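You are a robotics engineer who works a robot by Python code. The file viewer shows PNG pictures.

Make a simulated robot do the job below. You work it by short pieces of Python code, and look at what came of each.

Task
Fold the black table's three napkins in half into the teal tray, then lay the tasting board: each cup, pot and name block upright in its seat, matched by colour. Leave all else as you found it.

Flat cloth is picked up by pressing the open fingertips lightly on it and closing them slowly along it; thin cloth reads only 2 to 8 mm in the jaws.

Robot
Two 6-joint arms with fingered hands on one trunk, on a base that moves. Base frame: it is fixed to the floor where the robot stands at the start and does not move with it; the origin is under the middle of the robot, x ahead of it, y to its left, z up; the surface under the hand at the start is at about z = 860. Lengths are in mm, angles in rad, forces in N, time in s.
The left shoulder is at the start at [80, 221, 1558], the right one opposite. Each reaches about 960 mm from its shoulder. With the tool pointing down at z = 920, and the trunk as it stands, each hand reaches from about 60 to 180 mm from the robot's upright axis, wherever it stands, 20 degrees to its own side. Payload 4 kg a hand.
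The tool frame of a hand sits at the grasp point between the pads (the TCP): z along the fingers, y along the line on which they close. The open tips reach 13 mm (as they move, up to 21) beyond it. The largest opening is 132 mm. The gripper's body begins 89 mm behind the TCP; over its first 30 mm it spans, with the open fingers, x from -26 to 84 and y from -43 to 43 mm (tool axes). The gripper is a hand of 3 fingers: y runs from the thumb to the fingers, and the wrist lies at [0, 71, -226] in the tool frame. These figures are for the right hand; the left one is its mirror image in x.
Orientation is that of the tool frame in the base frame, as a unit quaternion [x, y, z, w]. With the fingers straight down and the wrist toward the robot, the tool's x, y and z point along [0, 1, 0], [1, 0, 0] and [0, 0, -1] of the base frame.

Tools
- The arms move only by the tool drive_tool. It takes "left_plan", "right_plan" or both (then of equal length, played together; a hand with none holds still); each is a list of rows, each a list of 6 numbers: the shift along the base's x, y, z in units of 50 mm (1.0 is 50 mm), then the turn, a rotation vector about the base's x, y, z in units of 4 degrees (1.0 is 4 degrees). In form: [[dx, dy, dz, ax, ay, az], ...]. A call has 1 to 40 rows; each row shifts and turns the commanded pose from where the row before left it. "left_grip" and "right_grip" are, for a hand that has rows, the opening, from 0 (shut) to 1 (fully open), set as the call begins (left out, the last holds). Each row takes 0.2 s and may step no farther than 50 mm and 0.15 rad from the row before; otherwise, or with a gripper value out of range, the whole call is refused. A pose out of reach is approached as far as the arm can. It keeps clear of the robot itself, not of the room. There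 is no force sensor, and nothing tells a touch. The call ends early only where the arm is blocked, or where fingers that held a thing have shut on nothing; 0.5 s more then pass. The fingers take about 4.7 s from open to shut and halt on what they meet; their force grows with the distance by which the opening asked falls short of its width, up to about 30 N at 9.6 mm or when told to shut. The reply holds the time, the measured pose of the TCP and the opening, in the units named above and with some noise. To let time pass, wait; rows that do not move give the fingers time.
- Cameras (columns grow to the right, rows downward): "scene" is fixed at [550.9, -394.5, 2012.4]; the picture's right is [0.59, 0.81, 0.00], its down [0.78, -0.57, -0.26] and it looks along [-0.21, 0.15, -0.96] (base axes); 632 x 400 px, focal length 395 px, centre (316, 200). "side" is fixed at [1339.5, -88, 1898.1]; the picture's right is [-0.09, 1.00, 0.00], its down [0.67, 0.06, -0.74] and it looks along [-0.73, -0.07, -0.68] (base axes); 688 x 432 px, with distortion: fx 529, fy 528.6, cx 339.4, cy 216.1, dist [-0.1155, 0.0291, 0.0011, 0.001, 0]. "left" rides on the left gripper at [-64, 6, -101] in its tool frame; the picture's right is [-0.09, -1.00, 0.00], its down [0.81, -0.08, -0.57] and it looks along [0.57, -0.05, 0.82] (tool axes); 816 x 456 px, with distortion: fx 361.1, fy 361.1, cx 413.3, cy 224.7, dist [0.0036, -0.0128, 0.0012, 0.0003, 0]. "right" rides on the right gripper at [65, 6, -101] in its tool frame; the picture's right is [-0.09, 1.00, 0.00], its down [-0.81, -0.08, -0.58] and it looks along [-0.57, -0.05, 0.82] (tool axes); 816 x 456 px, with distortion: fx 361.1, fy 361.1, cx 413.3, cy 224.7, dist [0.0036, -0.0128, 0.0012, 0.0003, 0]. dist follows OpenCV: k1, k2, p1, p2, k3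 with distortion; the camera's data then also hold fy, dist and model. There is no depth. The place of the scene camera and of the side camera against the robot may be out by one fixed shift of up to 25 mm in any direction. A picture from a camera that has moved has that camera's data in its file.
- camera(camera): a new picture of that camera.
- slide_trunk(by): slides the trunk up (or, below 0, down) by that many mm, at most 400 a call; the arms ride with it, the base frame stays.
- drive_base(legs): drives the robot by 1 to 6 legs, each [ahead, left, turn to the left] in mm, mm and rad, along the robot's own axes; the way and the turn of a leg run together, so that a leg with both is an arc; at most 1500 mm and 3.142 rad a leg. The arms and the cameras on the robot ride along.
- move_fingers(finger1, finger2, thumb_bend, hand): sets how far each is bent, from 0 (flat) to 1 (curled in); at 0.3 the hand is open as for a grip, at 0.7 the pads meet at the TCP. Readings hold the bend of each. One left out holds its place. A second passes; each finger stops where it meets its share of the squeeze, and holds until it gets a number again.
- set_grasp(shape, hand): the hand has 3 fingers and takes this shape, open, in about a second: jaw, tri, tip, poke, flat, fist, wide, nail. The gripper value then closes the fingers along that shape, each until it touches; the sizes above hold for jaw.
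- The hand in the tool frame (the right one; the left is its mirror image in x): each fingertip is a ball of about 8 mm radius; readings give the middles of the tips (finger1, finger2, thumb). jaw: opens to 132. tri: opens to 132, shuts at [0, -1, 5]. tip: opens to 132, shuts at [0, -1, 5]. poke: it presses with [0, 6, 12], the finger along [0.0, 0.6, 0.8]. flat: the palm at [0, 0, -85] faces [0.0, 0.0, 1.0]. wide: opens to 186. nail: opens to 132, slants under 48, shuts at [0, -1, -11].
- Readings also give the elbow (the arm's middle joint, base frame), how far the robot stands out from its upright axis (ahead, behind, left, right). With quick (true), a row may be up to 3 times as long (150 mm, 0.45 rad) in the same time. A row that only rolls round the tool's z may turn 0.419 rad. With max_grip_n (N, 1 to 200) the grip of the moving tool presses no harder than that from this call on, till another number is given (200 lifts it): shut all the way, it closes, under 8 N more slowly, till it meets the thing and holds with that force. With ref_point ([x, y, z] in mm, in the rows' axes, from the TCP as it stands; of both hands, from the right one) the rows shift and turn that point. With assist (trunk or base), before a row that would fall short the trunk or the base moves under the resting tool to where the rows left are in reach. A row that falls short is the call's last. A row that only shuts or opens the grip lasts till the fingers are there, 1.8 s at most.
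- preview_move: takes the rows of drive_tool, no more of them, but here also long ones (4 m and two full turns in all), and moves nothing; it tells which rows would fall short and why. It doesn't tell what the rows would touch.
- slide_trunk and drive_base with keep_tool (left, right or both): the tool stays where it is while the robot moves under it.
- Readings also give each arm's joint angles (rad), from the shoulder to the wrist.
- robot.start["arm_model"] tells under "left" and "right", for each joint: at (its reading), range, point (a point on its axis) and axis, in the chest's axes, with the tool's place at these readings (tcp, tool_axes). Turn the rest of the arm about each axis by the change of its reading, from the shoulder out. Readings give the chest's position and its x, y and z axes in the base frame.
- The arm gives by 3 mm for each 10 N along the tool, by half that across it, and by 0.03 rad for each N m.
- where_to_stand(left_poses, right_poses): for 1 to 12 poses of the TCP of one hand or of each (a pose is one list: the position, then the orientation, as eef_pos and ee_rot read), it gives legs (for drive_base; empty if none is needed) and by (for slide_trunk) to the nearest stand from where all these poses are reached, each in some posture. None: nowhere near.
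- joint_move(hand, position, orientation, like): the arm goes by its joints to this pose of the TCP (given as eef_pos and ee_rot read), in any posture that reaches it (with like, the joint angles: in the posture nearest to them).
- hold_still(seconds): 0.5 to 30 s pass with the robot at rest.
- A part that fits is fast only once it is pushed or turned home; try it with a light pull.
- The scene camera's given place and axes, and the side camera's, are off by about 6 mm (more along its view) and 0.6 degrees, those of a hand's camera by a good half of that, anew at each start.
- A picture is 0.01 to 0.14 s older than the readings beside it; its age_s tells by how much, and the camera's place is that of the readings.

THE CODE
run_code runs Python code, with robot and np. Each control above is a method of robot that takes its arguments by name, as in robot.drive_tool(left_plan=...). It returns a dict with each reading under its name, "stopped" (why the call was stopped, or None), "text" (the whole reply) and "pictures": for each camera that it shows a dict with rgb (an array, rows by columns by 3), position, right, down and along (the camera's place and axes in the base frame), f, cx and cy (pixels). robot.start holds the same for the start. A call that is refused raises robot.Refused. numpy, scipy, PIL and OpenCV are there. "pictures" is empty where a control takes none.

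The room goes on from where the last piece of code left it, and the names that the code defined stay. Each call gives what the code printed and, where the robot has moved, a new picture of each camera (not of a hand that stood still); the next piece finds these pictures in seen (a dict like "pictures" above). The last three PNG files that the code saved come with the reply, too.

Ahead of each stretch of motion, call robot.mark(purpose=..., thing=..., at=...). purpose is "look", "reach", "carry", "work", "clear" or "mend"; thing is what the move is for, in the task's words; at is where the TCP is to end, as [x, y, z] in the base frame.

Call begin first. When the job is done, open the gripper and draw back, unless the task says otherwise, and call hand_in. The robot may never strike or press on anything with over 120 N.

Request:
begin()

```text
The code runs in /workdir/runs/start0.
time: 0.0
left_eef_pos: [563.7, -72.3, 983.5]
left_ee_rot: [0.707, 0.708, 0.001, -0.001]
left_width: 132.0
left_shape: jaw
left_bend: [0.3, 0.3, 0.3]
left_fingertips: [[-12.1, 74.5, 5.1], [11.7, 73.6, 4.4], [0.8, -74.8, 4.2]]
left_joint angles: [-0.489, 0.82, 0.0, 0.508, 0.33, -1.944, 0.513]
left_elbow: [345.0, 80.0, 1330.0]
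right_eef_pos: [600.4, -221.7, 942.3]
right_ee_rot: [0.707, 0.707, 0.0, -0.001]
right_width: 132.0
right_shape: jaw
right_bend: [0.3, 0.3, 0.3]
right_fingertips: [[11.9, 74.4, 5.3], [-12.6, 74.2, 4.2], [-0.4, -75.0, 4.2]]
right_joint angles: [0.0, 0.677, 0.0, 0.651, 0.0, -2.023, 0.0]
right_elbow: [344.0, -221.0, 1290.0]
trunk travel left (down, up): [-811.0, 29.0]
robot x, y, heading: [-2.0, 0.1, -0.0]
stands out: [730.0, 290.0, 320.0, 290.0]
chest position: [5.5, -1.3, 1558.1]
chest axes: [[1.0, 0.0, -0.0035], [0.0, 1.0, 0.0009], [0.0035, -0.0009, 1.0]]
at 0 s; pictures: scene, right, left, side
```

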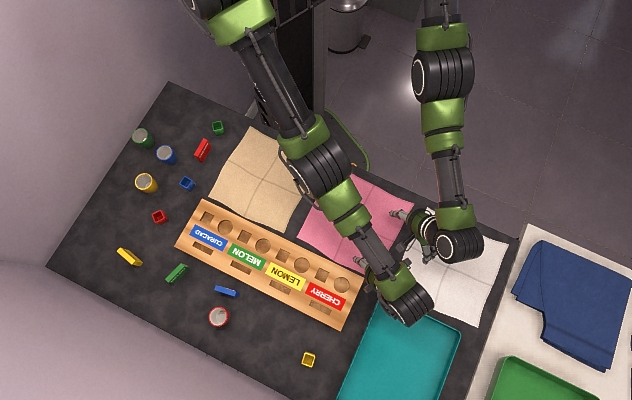

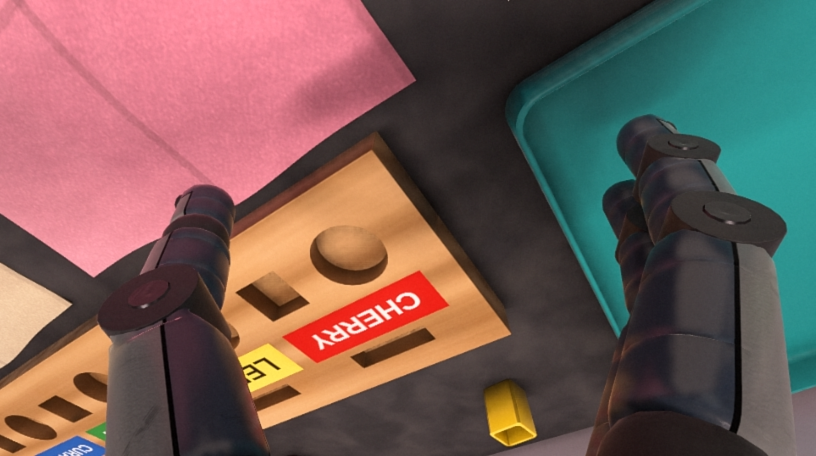

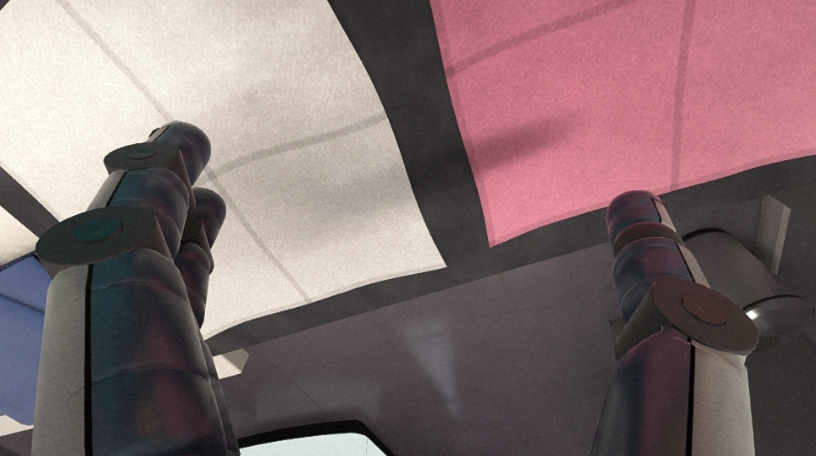

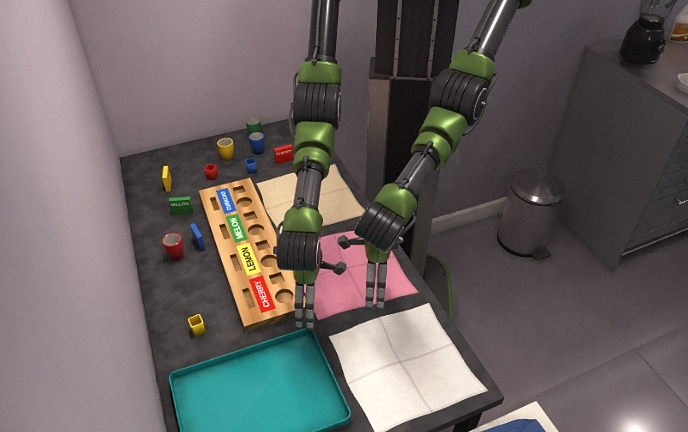

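```python
import numpy as np, cv2, json
from PIL import Image
S=robot.start
for k,v in S.items():
    if k not in('pictures','text'): print(k, v)
for c,p in S['pictures'].items():
    print(c,{k:(v if k!='rgb' else v.shape) for k,v in p.items()})
def up(p,name,box=None,s=3):
    im=Image.fromarray(np.asarray(p['rgb']).astype(np.uint8))
    if box: im=im.crop(box)
    im=im.resize((int(im.width*s),int(im.height*s)),Image.LANCZOS); im.save(name)
up(S['pictures']['scene'],'scene.png',None,3)
up(S['pictures']['side'],'side.png',(100,90,540,432),4)
```

```text
stopped None
time 0.0
left_eef_pos [563.7, -72.3, 983.5]
left_ee_rot [0.707, 0.708, 0.001, -0.001]
left_width 132.0
left_shape jaw
left_bend [0.3, 0.3, 0.3]
left_fingertips [[-12.1, 74.5, 5.1], [11.7, 73.6, 4.4], [0.8, -74.8, 4.2]]
left_joint angles [-0.489, 0.82, 0.0, 0.508, 0.33, -1.944, 0.513]
left_elbow [345.0, 80.0, 1330.0]
right_eef_pos [600.4, -221.7, 942.3]
right_ee_rot [0.707, 0.707, 0.0, -0.001]
right_width 132.0
right_shape jaw
right_bend [0.3, 0.3, 0.3]
right_fingertips [[11.9, 74.4, 5.3], [-12.6, 74.2, 4.2], [-0.4, -75.0, 4.2]]
right_joint angles [0.0, 0.677, 0.0, 0.651, 0.0, -2.023, 0.0]
right_elbow [344.0, -221.0, 1290.0]
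trunk travel left (down, up) [-811.0, 29.0]
robot x, y, heading [-2.0, 0.1, -0.0]
stands out [730.0, 290.0, 320.0, 290.0]
chest position [5.5, -1.3, 1558.1]
chest axes [[1.0, 0.0, -0.0035], [0.0, 1.0, 0.0009], [0.0035, -0.0009, 1.0]]
arm_model {'left': {'at': [-0.48817, 0.82048, 0.0, 0.50807, 0.32934, -1.9443, 0.5126], 'range': [[-1.8675, 1.8675], [-1.15192, 2.16421], [0.0, 0.0], [0.03491, 2.56563], [-2.86234, 2.86234], [-2.00713, 2.00713], [-3.00197, 3.00197]], 'point': [[74.2, 222.3, 103.8], [74.5, 222.2, 0.2], [147.5, 183.5, -76.2], [340.4, 81.2, -226.7], [426.4, 35.6, -289.4], [626.0, -70.4, -344.4], [581.4, -70.5, -398.3]], 'axis': [[-0.0035, 0.0009, 1.0], [-0.469, -0.8832, -0.0009], [0.0, 0.0, 0.0], [-0.469, -0.8832, -0.0009], [-0.8582, 0.4555, 0.2365], [-0.3764, -0.8718, 0.3134], [0.638, 0.0013, 0.7701]], 'slides': [False, False, False, False, False, False, False], 'tcp': [556.8, -70.6, -570.5], 'tool_axes': [[-0.0014, 1.0, -0.0006], [1.0, 0.0014, 0.0063], [0.0063, -0.0005, -1.0]]}, 'right': {'at': [0.00017, 0.67701, 0.0, 0.65048, 0.00017, -2.02319, 0.00017], 'range': [[-1.8675, 1.8675], [-1.15192, 2.16421], [0.0, 0.0], [0.03491, 2.56563], [-2.86234, 2.86234], [-2.00713, 2.00713], [-3.00197, 3.00197]], 'point': [[74.2, -219.4, 104.2], [74.5, -219.5, 0.6], [145.3, -219.6, -86.8], [339.9, -219.8, -267.0], [437.2, -219.9, -329.9], [663.1, -220.0, -385.1], [618.5, -220.0, -439.0]], 'axis': [[0.0035, -0.0009, -1.0], [-0.0002, -1.0, 0.0009], [0.0, 0.0, 0.0], [-0.0002, -1.0, 0.0009], [0.9714, -0.0004, -0.2376], [-0.0003, -1.0, 0.0007], [-0.6383, -0.0003, -0.7698]], 'slides': [False, False, False, False, False, False, False], 'tcp': [593.8, -220.1, -611.1], 'tool_axes': [[0.0004, 1.0, -0.0008], [1.0, -0.0004, 0.0059], [0.0059, -0.0008, -1.0]]}}
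scene {'position': array([ 550.9, -394.5, 2012.4]), 'right': array([0.587 , 0.8096, 0.    ]), 'down': array([ 0.781 , -0.5663, -0.2632]), 'along': array([-0.213 ,  0.1545, -0.9648]), 'f': 394.6, 'cx': 316.0, 'cy': 200.0, 'age_s': 0.047, 'rgb': (400, 632, 3)}
right {'position': array([ 607. , -157.7, 1043.2]), 'right': array([ 0.9958, -0.0924, -0.0012]), 'down': array([-0.0749, -0.8139,  0.5761]), 'along': array([-0.0542, -0.5736, -0.8174]), 'f': 361.1, 'cx': 413.3, 'cy': 224.7, 'fy': 361.1, 'dist': array([ 0.0036, -0.0128,  0.0012,  0.0003,  0.    ]), 'model': 'radial', 'age_s': 0.022, 'rgb': (456, 816, 3)}
left {'position': array([ 569.4, -136.6, 1084.2]), 'right': array([-0.9955, -0.0949,  0.0012]), 'down': array([-0.0771,  0.8148,  0.5746]), 'along': array([-0.0555,  0.572 , -0.8184]), 'f': 361.1, 'cx': 413.3, 'cy': 224.7, 'fy': 361.1, 'dist': array([ 0.0036, -0.0128,  0.0012,  0.0003,  0.    ]), 'model': 'radial', 'age_s': 0.025, 'rgb': (456, 816, 3)}
side {'position': array([1339.5,  -88. , 1898.1]), 'right': array([-0.0891,  0.996 ,  0.    ]), 'down': array([ 0.6741,  0.0603, -0.7362]), 'along': array([-0.7333, -0.0656, -0.6767]), 'f': 529.0, 'cx': 339.4, 'cy': 216.1, 'fy': 528.6, 'dist': array([-0.1155,  0.0291,  0.0011,  0.001 ,  0.    ]), 'model': 'radial', 'age_s': 0.028, 'rgb': (432, 688, 3)}
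at 0 s; pictures: scene.png, side.png
```

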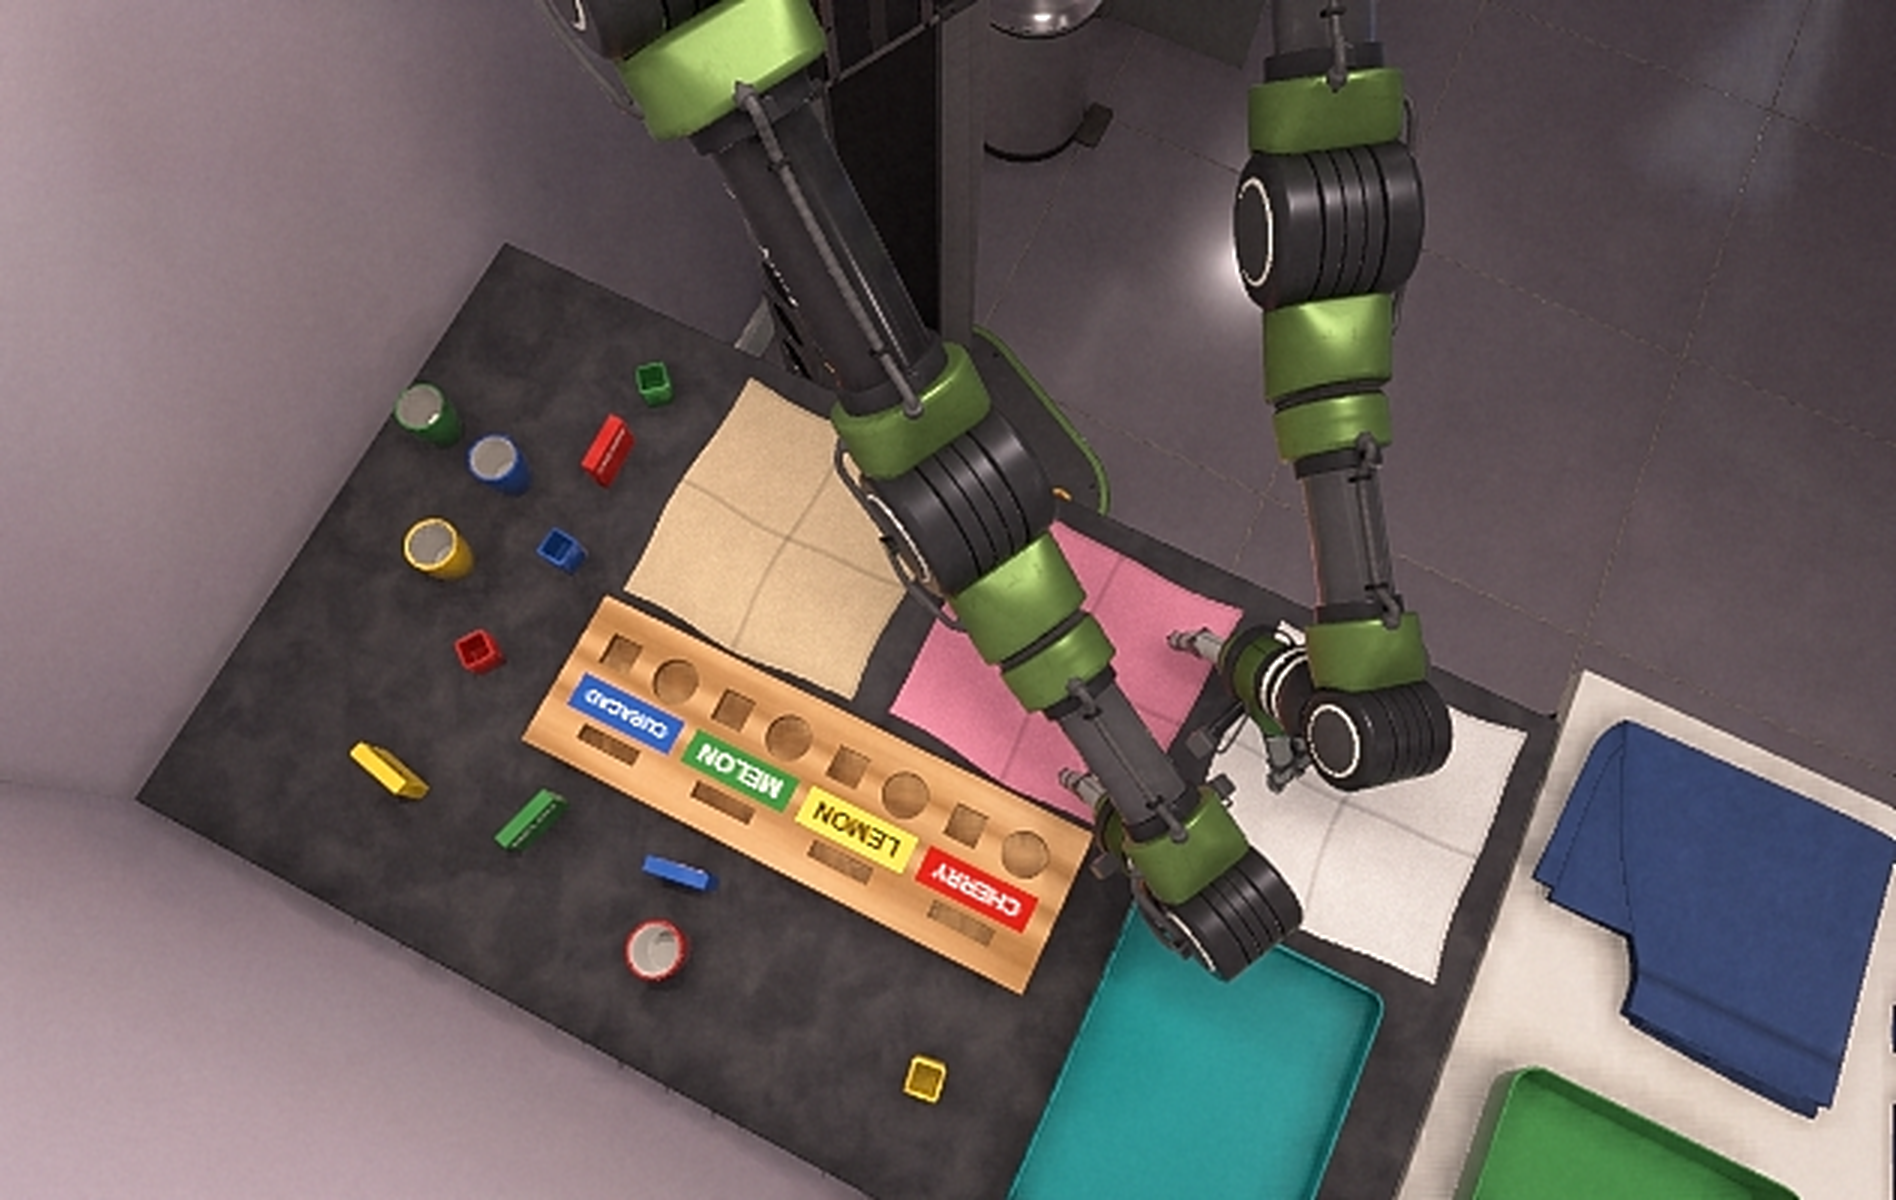

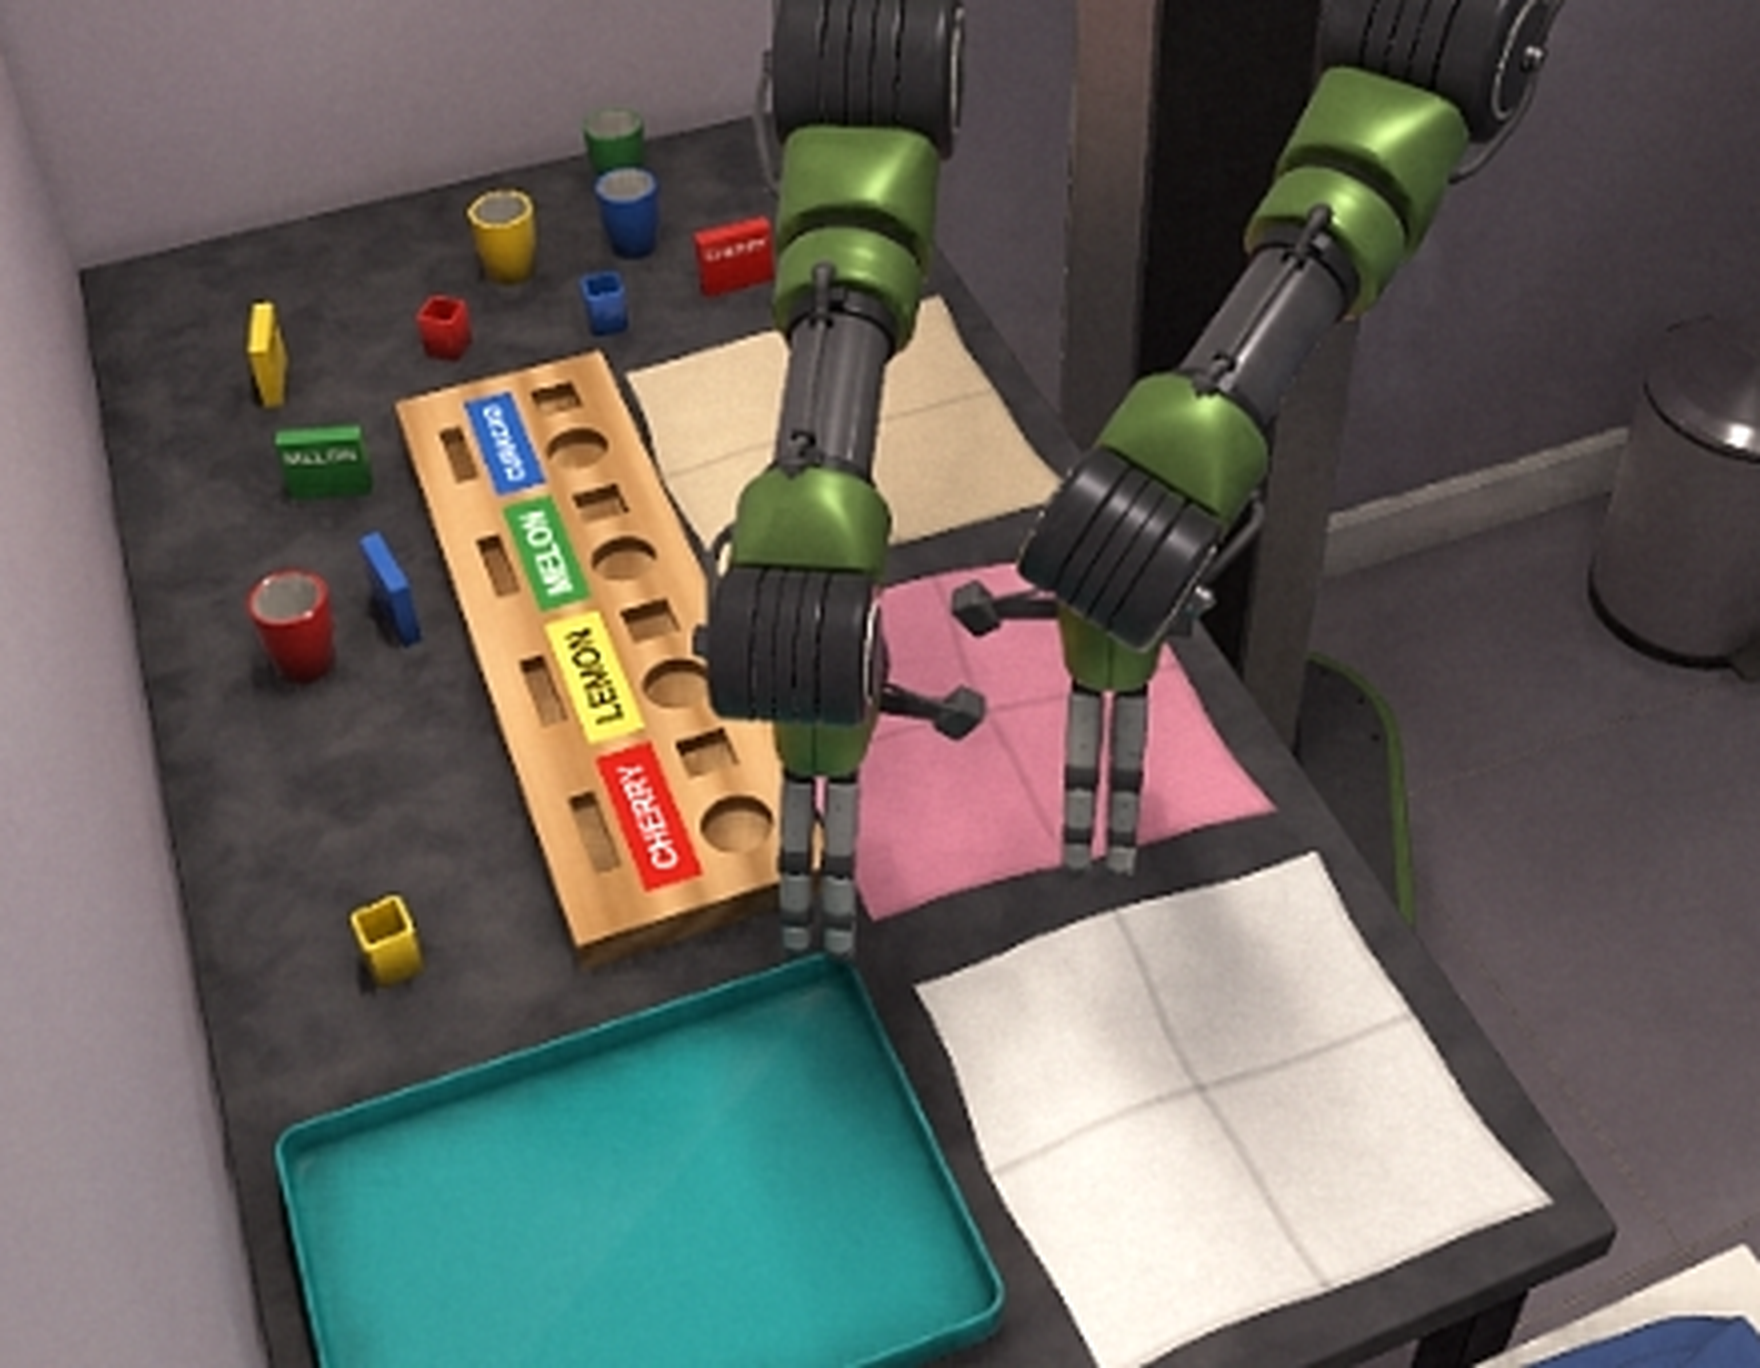

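```python
from scipy.spatial.transform import Rotation as Rot
from scipy.optimize import least_squares
def camK(p):
    return np.array([[p['f'],0,p['cx']],[0,p.get('fy',p['f']),p['cy']],[0,0,1.]]), np.array(p.get('dist',np.zeros(5)),float)
def camR(p):
    R=np.array([p['right'],p['down'],p['along']],float)
    U,_,Vt=np.linalg.svd(R); return U@Vt
def proj(p,X):
    X=np.atleast_2d(np.array(X,float)); K,d=camK(p); R=camR(p)
    Xc=(X-p['position'])@R.T
    x=Xc[:,0]/Xc[:,2]; y=Xc[:,1]/Xc[:,2]; r2=x*x+y*y
    rad=1+d[0]*r2+d[1]*r2**2+d[4]*r2**3
    xd=x*rad+2*d[2]*x*y+d[3]*(r2+2*x*x); yd=y*rad+d[2]*(r2+2*y*y)+2*d[3]*x*y
    uv=np.stack([K[0,0]*xd+K[0,2],K[1,1]*yd+K[1,2]],1)
    uv[(Xc[:,2]<=1)|(r2>3.0)]=-1e4
    return uv
def ray(p,uv):
    K,d=camK(p); n=cv2.undistortPoints(np.array(uv,float).reshape(-1,1,2),K,d).reshape(-1,2)
    v=np.c_[n,np.ones(len(n))]@camR(p); return v/np.linalg.norm(v,axis=1,keepdims=True)
def onz(p,uv,z):
    v=ray(p,uv); t=(z-p['position'][2])/v[:,2]; return p['position']+v*t[:,None]
def tri(obs):
    A=np.zeros((3,3));b=np.zeros(3)
    for p,uv in obs:
        v=ray(p,uv)[0];M=np.eye(3)-np.outer(v,v);A+=M;b+=M@p['position']
    X=np.linalg.solve(A,b)
    return X,[np.round(proj(p,X)[0]-uv,1) for p,uv in obs]
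def ortho(p,z,xr,yr,s=1.0,grid=100):
    # up=+x, left=+y
    xs=np.arange(xr[1],xr[0],-1/s); ys=np.arange(yr[1],yr[0],-1/s)
    Y,X=np.meshgrid(ys,xs); P=np.stack([X.ravel(),Y.ravel(),np.full(X.size,z)],1)
    uv=proj(p,P).astype(np.float32).reshape(X.shape+(2,))
    im=cv2.remap(np.ascontiguousarray(p['rgb']).astype(np.uint8),uv[...,0],uv[...,1],cv2.INTER_CUBIC)
    if grid:
        for x in range(int(np.ceil(xr[0]/grid))*grid,int(xr[1]),grid):
            r=int((xr[1]-x)*s); ov=im.copy(); cv2.line(ov,(0,r),(im.shape[1],r),(255,255,255),1); im=cv2.addWeighted(ov,.35,im,.65,0); cv2.putText(im,str(x),(2,r-2),0,.45,(0,255,255),1)
        for y in range(int(np.ceil(yr[0]/grid))*grid,int(yr[1]),grid):
            c=int((yr[1]-y)*s); ov=im.copy(); cv2.line(ov,(c,0),(c,im.shape[0]),(255,255,255),1); im=cv2.addWeighted(ov,.35,im,.65,0); cv2.putText(im,str(y),(c+2,12),0,.45,(0,255,255),1)
    return im
def sv(im,n): Image.fromarray(im).save(n)
P0=S['pictures']
sv(ortho(P0['scene'],860,(-400,1200),(-1200,400),1.0),'o1.png')
sv(ortho(P0['side'],860,(-400,1200),(-1200,400),1.0),'o2.png')
a=ortho(P0['right'],860,(200,1000),(-700,300),1.0); b=ortho(P0['left'],860,(200,1000),(-700,300),1.0)
sv(np.vstack([a,b]),'o3.png')
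```

```text
at 0 s; pictures: o1.png, o2.png, o3.png
```

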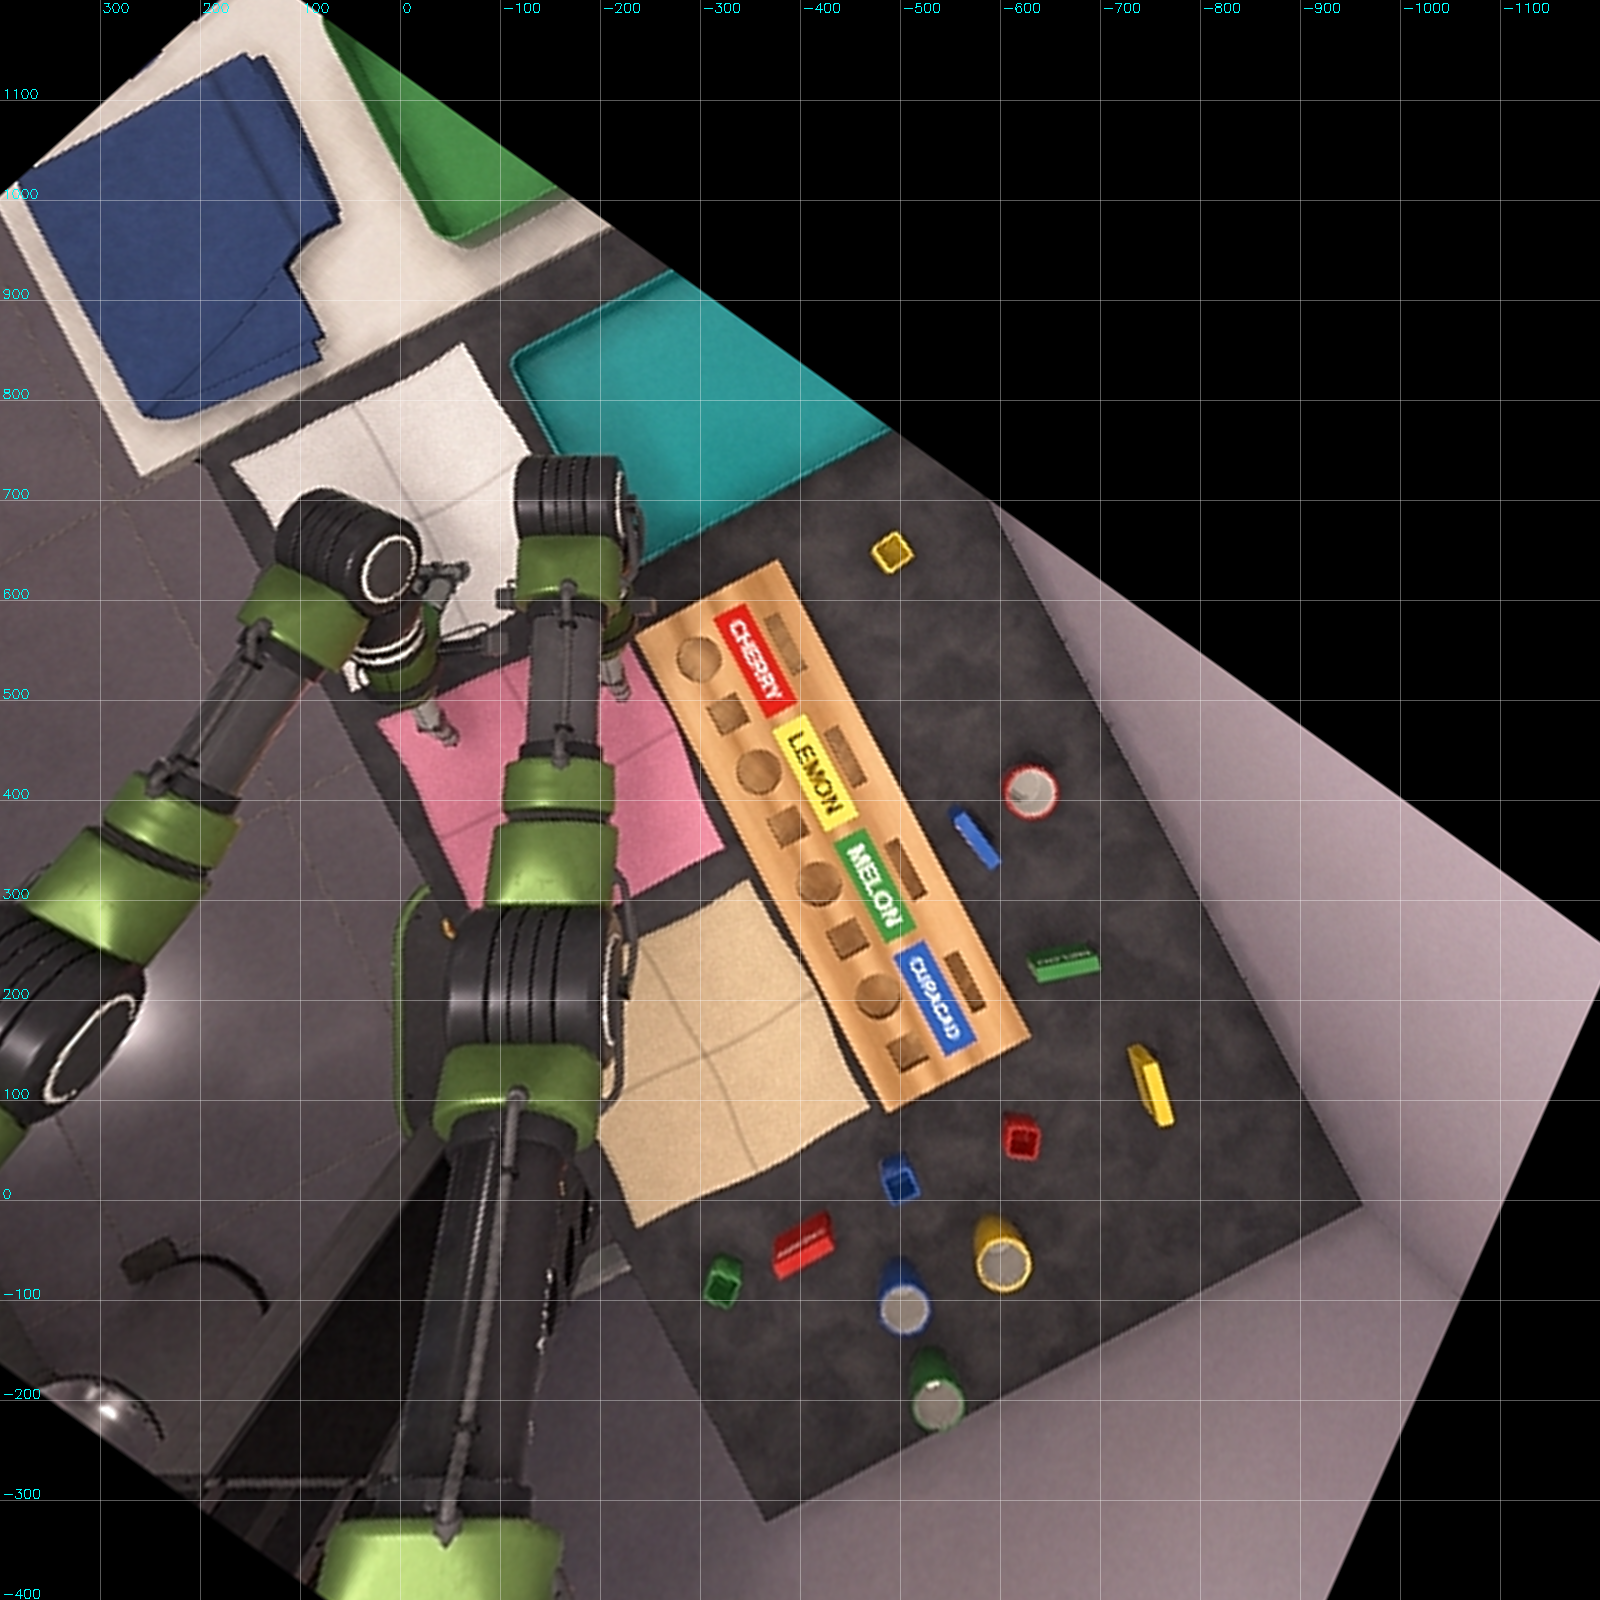

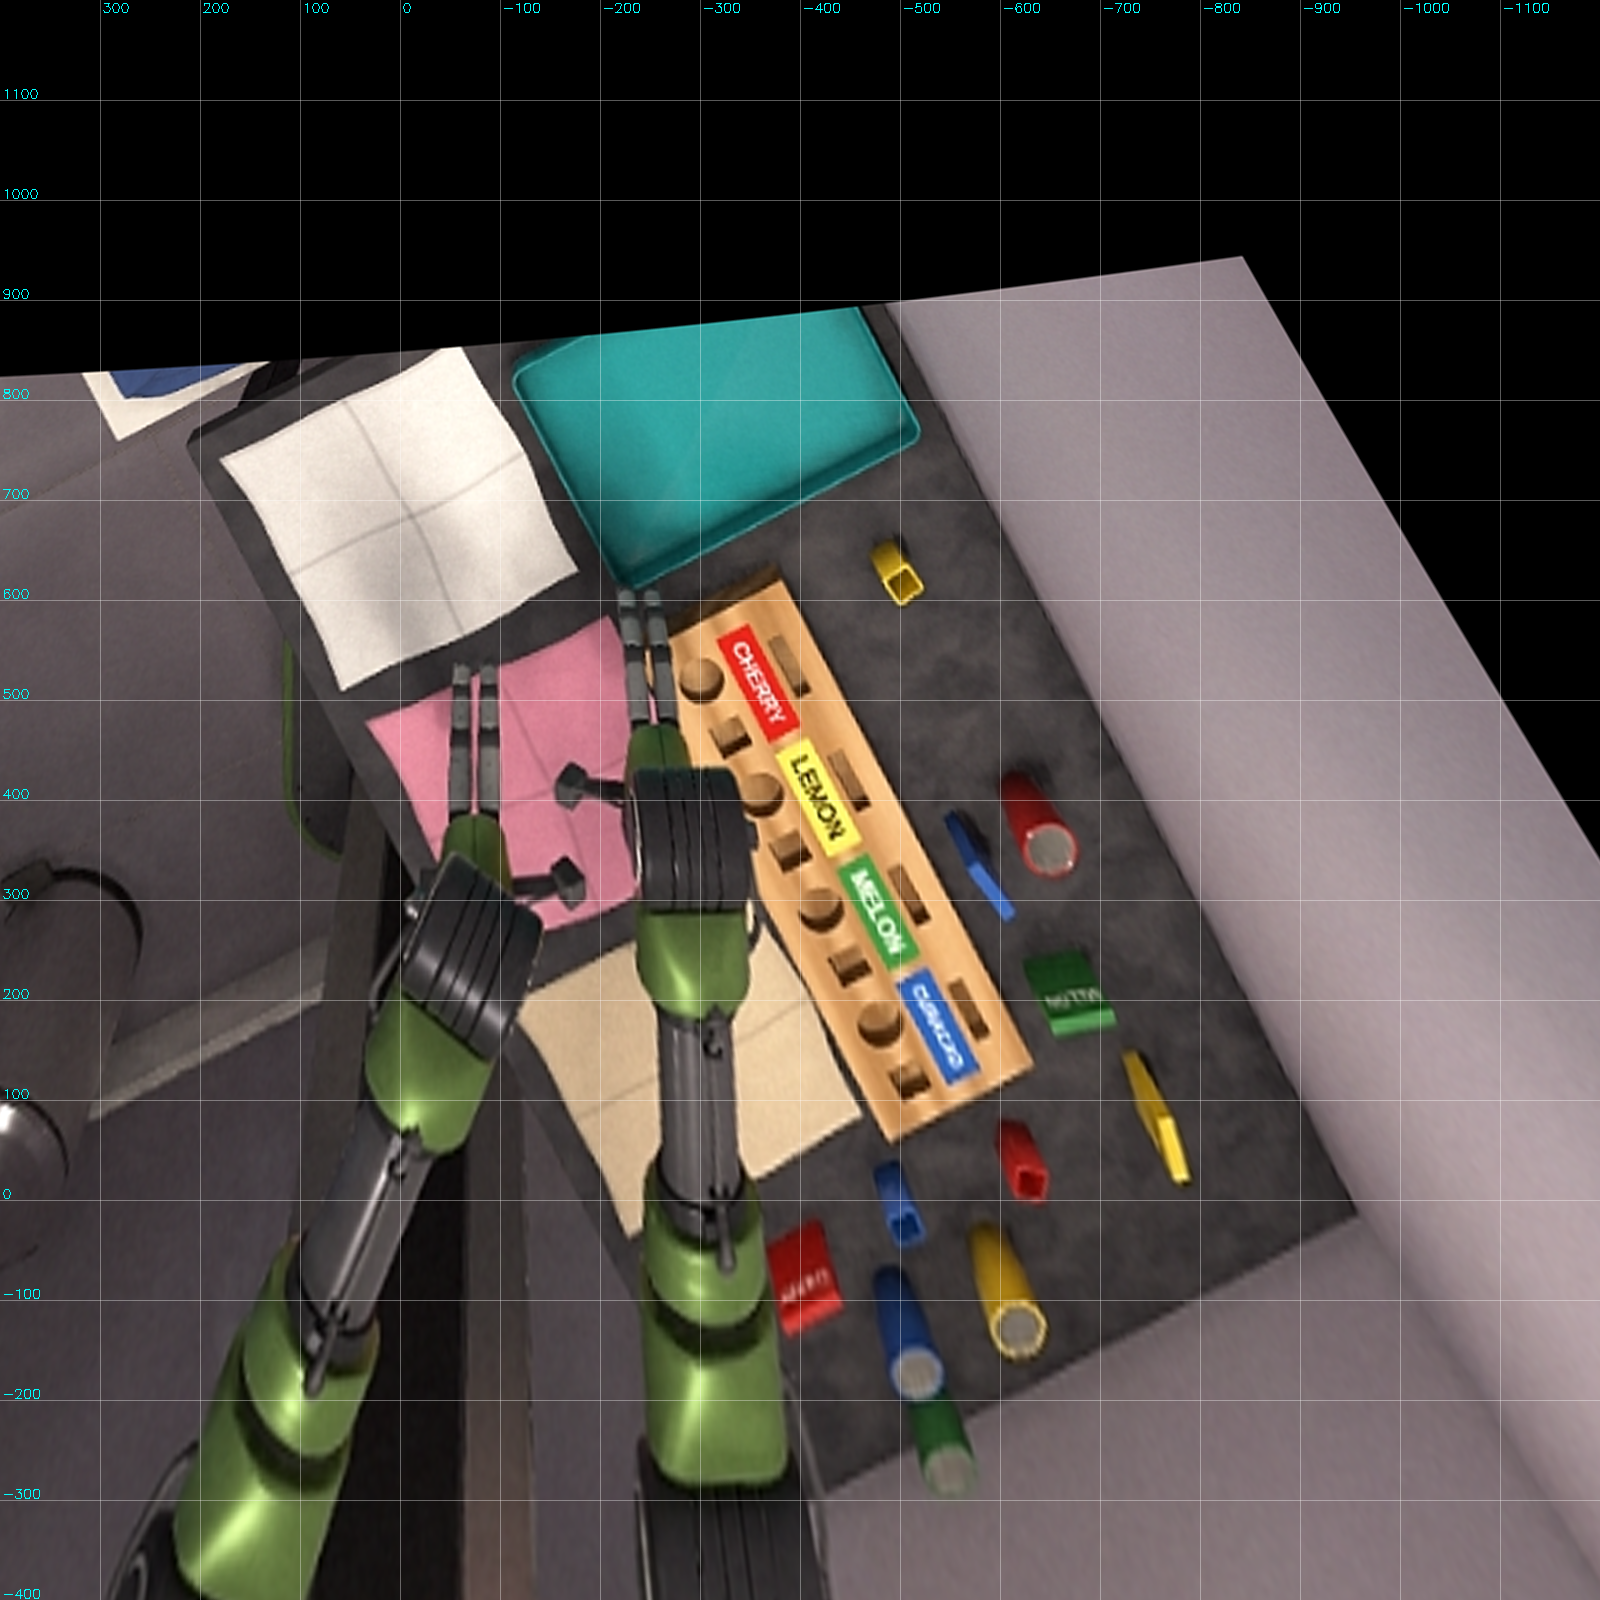

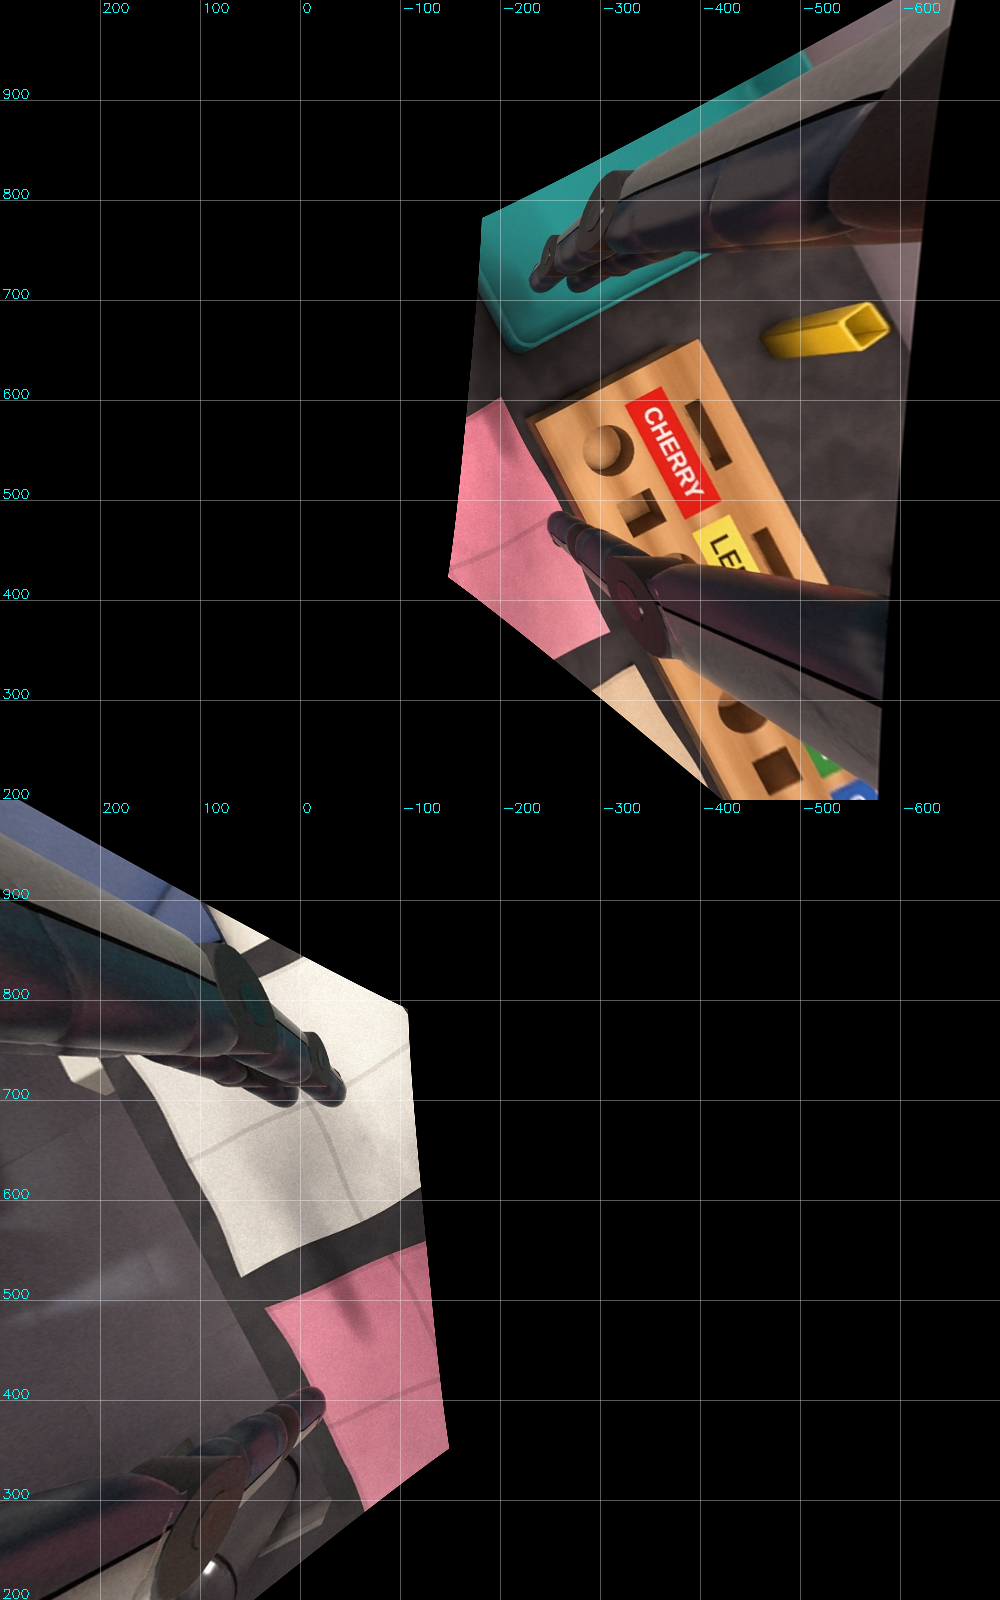

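```python
AM=S['arm_model']
def rotm(a,t):
    a=np.array(a,float);a=a/np.linalg.norm(a);K=np.array([[0,-a[2],a[1]],[a[2],0,-a[0]],[-a[1],a[0],0]])
    return np.eye(3)+np.sin(t)*K+(1-np.cos(t))*K@K
JI=[0,1,3,4,5,6]
ARM={}
for h in('left','right'):
    m=AM[h]; Ra=np.array(m['tool_axes']).T; U,_,Vt=np.linalg.svd(Ra)
    ARM[h]=dict(q0=np.array(m['at'])[JI],rng=np.array(m['range'])[JI],pt=np.array(m['point'])[JI],ax=np.array([np.array(a)/np.linalg.norm(a) for a in np.array(m['axis'])[JI]]),tcp=np.array(m['tcp']),R=U@Vt)
def fk(h,q):
    A=ARM[h];R=np.eye(3);t=np.zeros(3);pts=[];axs=[]
    for i in range(6):
        pts.append(R@A['pt'][i]+t);axs.append(R@A['ax'][i])
        Ri=rotm(A['ax'][i],q[i]-A['q0'][i]);t=t+R@(A['pt'][i]-Ri@A['pt'][i]);R=R@Ri
    return R@A['tcp']+t,R@A['R'],np.array(pts),np.array(axs)
def ik(h,p,R,q,it=40,clip=True):
    q=np.array(q,float);rg=ARM[h]['rng']
    for _ in range(it):
        pp,RR,pts,axs=fk(h,q)
        e=np.r_[(p-pp)/300,Rot.from_matrix(R@RR.T).as_rotvec()]
        if np.linalg.norm(e)<1e-4:break
        J=np.vstack([np.cross(axs,pp-pts).T/300,axs.T])
        dq=J.T@np.linalg.solve(J@J.T+1e-4*np.eye(6),e)
        n=np.abs(dq).max()
        if n>0.5:dq*=0.5/n
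        q+=dq
        if clip:q=np.clip(q,rg[:,0],rg[:,1])
    return q,np.linalg.norm(e)
TH=np.radians(-61.8)
RT=Rot.from_euler('z',TH).as_matrix()
def T2B(p): return np.array(p,float)@RT.T
def B2T(p): return np.array(p,float)@RT
def Rdown(yaw_deg):
    # tool y (thumb->fingers) points along azimuth yaw
    a=np.radians(yaw_deg);y=np.array([np.cos(a),np.sin(a),0]);z=np.array([0,0,-1.]);return np.stack([np.cross(y,z),y,z],1)
def allik(h,p,R):
    sols=[]
    for q4,q5,q6 in[(0,-1,0),(0,-1,2.5),(0,-1,-2.5),(0,1,0),(1.5,1,1.5),(-1.5,1,-1.5),(1.5,-1,-1.5),(-1.5,-1,1.5),(2.5,1,0),(-2.5,1,0)]:
        q,e=ik(h,p,R,[0,.7,.9,q4,q5,q6],clip=False)
        q=(q+np.pi)%(2*np.pi)-np.pi
        rg=ARM[h]['rng']
        if e<1e-3 and np.all(q>=rg[:,0]) and np.all(q<=rg[:,1]) and not any(np.abs(q-s).max()<.01 for s in sols):sols.append(q)
    return sols
np.set_printoptions(precision=2,suppress=True,linewidth=160)
for zc in(1558,1400):
  for x in(350,500,700):
    print('chest',zc,'x',x)
    for yaw in range(0,360,30):
        print('  ',yaw,[s for s in allik('right',np.array([x,-150,870-zc]),Rdown(yaw))])
a=ortho(P0['scene'],230,(-600,900),(-700,700),0.6); b=ortho(P0['side'],230,(-600,900),(-700,700),0.6)
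sv(np.hstack([a,b]),'o1.png')
```

```text
chest 1558 x 350
   0 []
   30 []
   60 [array([-0.4 , -0.09,  1.52, -0.43, -1.98, -0.71]), array([-0.4 , -0.09,  1.52,  2.71,  1.98,  2.43])]
   90 [array([-0.47, -0.17,  1.59, -0.62, -1.75, -1.11]), array([-0.47, -0.17,  1.59,  2.52,  1.75,  2.03])]
   120 [array([-0.5 , -0.26,  1.67, -0.7 , -1.44, -1.49]), array([-0.5 , -0.26,  1.67,  2.44,  1.44,  1.66])]
   150 [array([-0.46, -0.35,  1.74, -0.66, -1.06, -1.93]), array([-0.46, -0.35,  1.74,  2.49,  1.06,  1.21])]
   180 [array([-0.33, -0.41,  1.78, -0.32, -0.73, -2.64]), array([-0.33, -0.41,  1.78,  2.83,  0.73,  0.5 ])]
   210 [array([-0.16, -0.4 ,  1.78,  0.35, -0.74,  2.6 ]), array([-0.16, -0.4 ,  1.78, -2.8 ,  0.74, -0.54])]
   240 [array([-0.04, -0.35,  1.74,  0.67, -1.08,  1.9 ]), array([-0.04, -0.34,  1.74, -2.48,  1.08, -1.24])]
   270 [array([ 0.  , -0.26,  1.67,  0.7 , -1.45,  1.47]), array([ 0.  , -0.25,  1.67, -2.44,  1.45, -1.67])]
   300 [array([-0.03, -0.16,  1.59,  0.62, -1.76,  1.09]), array([-0.03, -0.16,  1.59, -2.53,  1.76, -2.05])]
   330 [array([-0.1 , -0.09,  1.52,  0.43, -1.99,  0.69]), array([-0.1 , -0.09,  1.51, -2.72,  1.99, -2.45])]
chest 1558 x 500
   0 [array([-0.14,  0.41,  0.87,  0.1 , -1.97,  0.15])]
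   30 [array([-0.21,  0.39,  0.89, -0.21, -1.95, -0.32])]
   60 [array([-0.28,  0.32,  1.  , -0.48, -1.83, -0.77]), array([-0.28,  0.32,  1.  ,  2.66,  1.83,  2.37])]
   90 [array([-0.32,  0.22,  1.14, -0.66, -1.61, -1.2 ]), array([-0.32,  0.22,  1.14,  2.49,  1.61,  1.95])]
   120 [array([-0.33,  0.11,  1.29, -0.71, -1.31, -1.61]), array([-0.33,  0.11,  1.29,  2.43,  1.31,  1.53])]
   150 [array([-0.28,  0.02,  1.4 , -0.59, -0.98, -2.11]), array([-0.28,  0.02,  1.4 ,  2.55,  0.98,  1.03])]
   180 [array([-0.2 , -0.03,  1.45, -0.18, -0.74, -2.85])]
   210 [array([-0.1 , -0.02,  1.44,  0.38, -0.81,  2.54]), array([-0.1 , -0.02,  1.44, -2.76,  0.81, -0.6 ])]
   240 [array([-0.02,  0.05,  1.36,  0.66, -1.11,  1.9 ]), array([-0.02,  0.05,  1.36, -2.48,  1.11, -1.24])]
   270 [array([ 0.  ,  0.15,  1.24,  0.71, -1.43,  1.45]), array([ 0.  ,  0.15,  1.23, -2.43,  1.43, -1.69])]
   300 [array([-0.02,  0.26,  1.09,  0.61, -1.71,  1.04]), array([-0.02,  0.26,  1.09, -2.54,  1.71, -2.1 ])]
   330 [array([-0.07,  0.36,  0.95,  0.39, -1.89,  0.61]), array([-0.07,  0.36,  0.95, -2.75,  1.89, -2.53])]
chest 1558 x 700
   0 []
   30 []
   60 []
   90 []
   120 []
   150 []
   180 []
   210 []
   240 []
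   270 []
   300 []
   330 []
chest 1400 x 350
   0 []
   30 []
   60 []
   90 []
   120 [array([-0.5 , -0.27,  2.15, -0.72, -1.79, -1.79]), array([-0.5 , -0.27,  2.15,  2.43,  1.79,  1.36])]
   150 [array([-0.46, -0.37,  2.22, -0.57, -1.44, -2.2 ]), array([-0.46, -0.37,  2.22,  2.57,  1.44,  0.94])]
   180 [array([-0.33, -0.44,  2.27, -0.23, -1.17, -2.79])]
   210 [array([-0.16, -0.44,  2.26,  0.25, -1.18,  2.76])]
   240 [array([-0.04, -0.37,  2.22,  0.58, -1.46,  2.18]), array([-0.04, -0.37,  2.22, -2.56,  1.46, -0.96])]
   270 [array([ 0.  , -0.27,  2.14,  0.72, -1.8 ,  1.77]), array([ 0.  , -0.27,  2.14, -2.42,  1.81, -1.37])]
   300 []
   330 []
chest 1400 x 500
   0 []
   30 []
   60 []
   90 [array([-0.32,  0.19,  1.65, -0.73, -1.98, -1.51]), array([-0.32,  0.19,  1.65,  2.41,  1.98,  1.63])]
   120 [array([-0.32,  0.09,  1.77, -0.68, -1.68, -1.91]), array([-0.33,  0.09,  1.77,  2.46,  1.68,  1.23])]
   150 [array([-0.28,  0.01,  1.87, -0.49, -1.38, -2.37]), array([-0.28,  0.01,  1.87,  2.65,  1.38,  0.77])]
   180 [array([-0.19, -0.04,  1.92, -0.13, -1.2 , -2.94])]
   210 [array([-0.09, -0.03,  1.91,  0.29, -1.25,  2.71]), array([-0.09, -0.03,  1.91, -2.85,  1.25, -0.43])]
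   240 [array([-0.02,  0.04,  1.84,  0.58, -1.49,  2.19]), array([-0.02,  0.04,  1.84, -2.56,  1.49, -0.96])]
   270 [array([ 0.  ,  0.13,  1.73,  0.72, -1.79,  1.76]), array([ 0.  ,  0.13,  1.73, -2.42,  1.79, -1.38])]
   300 []
   330 []
chest 1400 x 700
   0 []
   30 []
   60 []
   90 [array([-0.22,  0.85,  0.56, -0.68, -1.6 , -1.31]), array([-0.22,  0.86,  0.56,  2.47,  1.6 ,  1.84])]
   120 [array([-0.22,  0.66,  0.91, -0.67, -1.39, -1.81]), array([-0.22,  0.67,  0.91,  2.47,  1.39,  1.33])]
   150 [array([-0.18,  0.55,  1.11, -0.48, -1.14, -2.35]), array([-0.18,  0.55,  1.11,  2.67,  1.14,  0.79])]
   180 [array([-0.13,  0.5 ,  1.19, -0.09, -1.  , -2.99])]
   210 [array([-0.06,  0.52,  1.16,  0.34, -1.06,  2.61]), array([-0.06,  0.52,  1.16, -2.81,  1.06, -0.53])]
   240 [array([-0.01,  0.61,  1.01,  0.62, -1.28,  2.03]), array([-0.01,  0.61,  1.01, -2.53,  1.28, -1.11])]
   270 [array([ 0.  ,  0.76,  0.74,  0.7 , -1.52,  1.53]), array([ 0.  ,  0.76,  0.74, -2.44,  1.52, -1.61])]
   300 []
   330 []
at 0 s; pictures: o1.png
```

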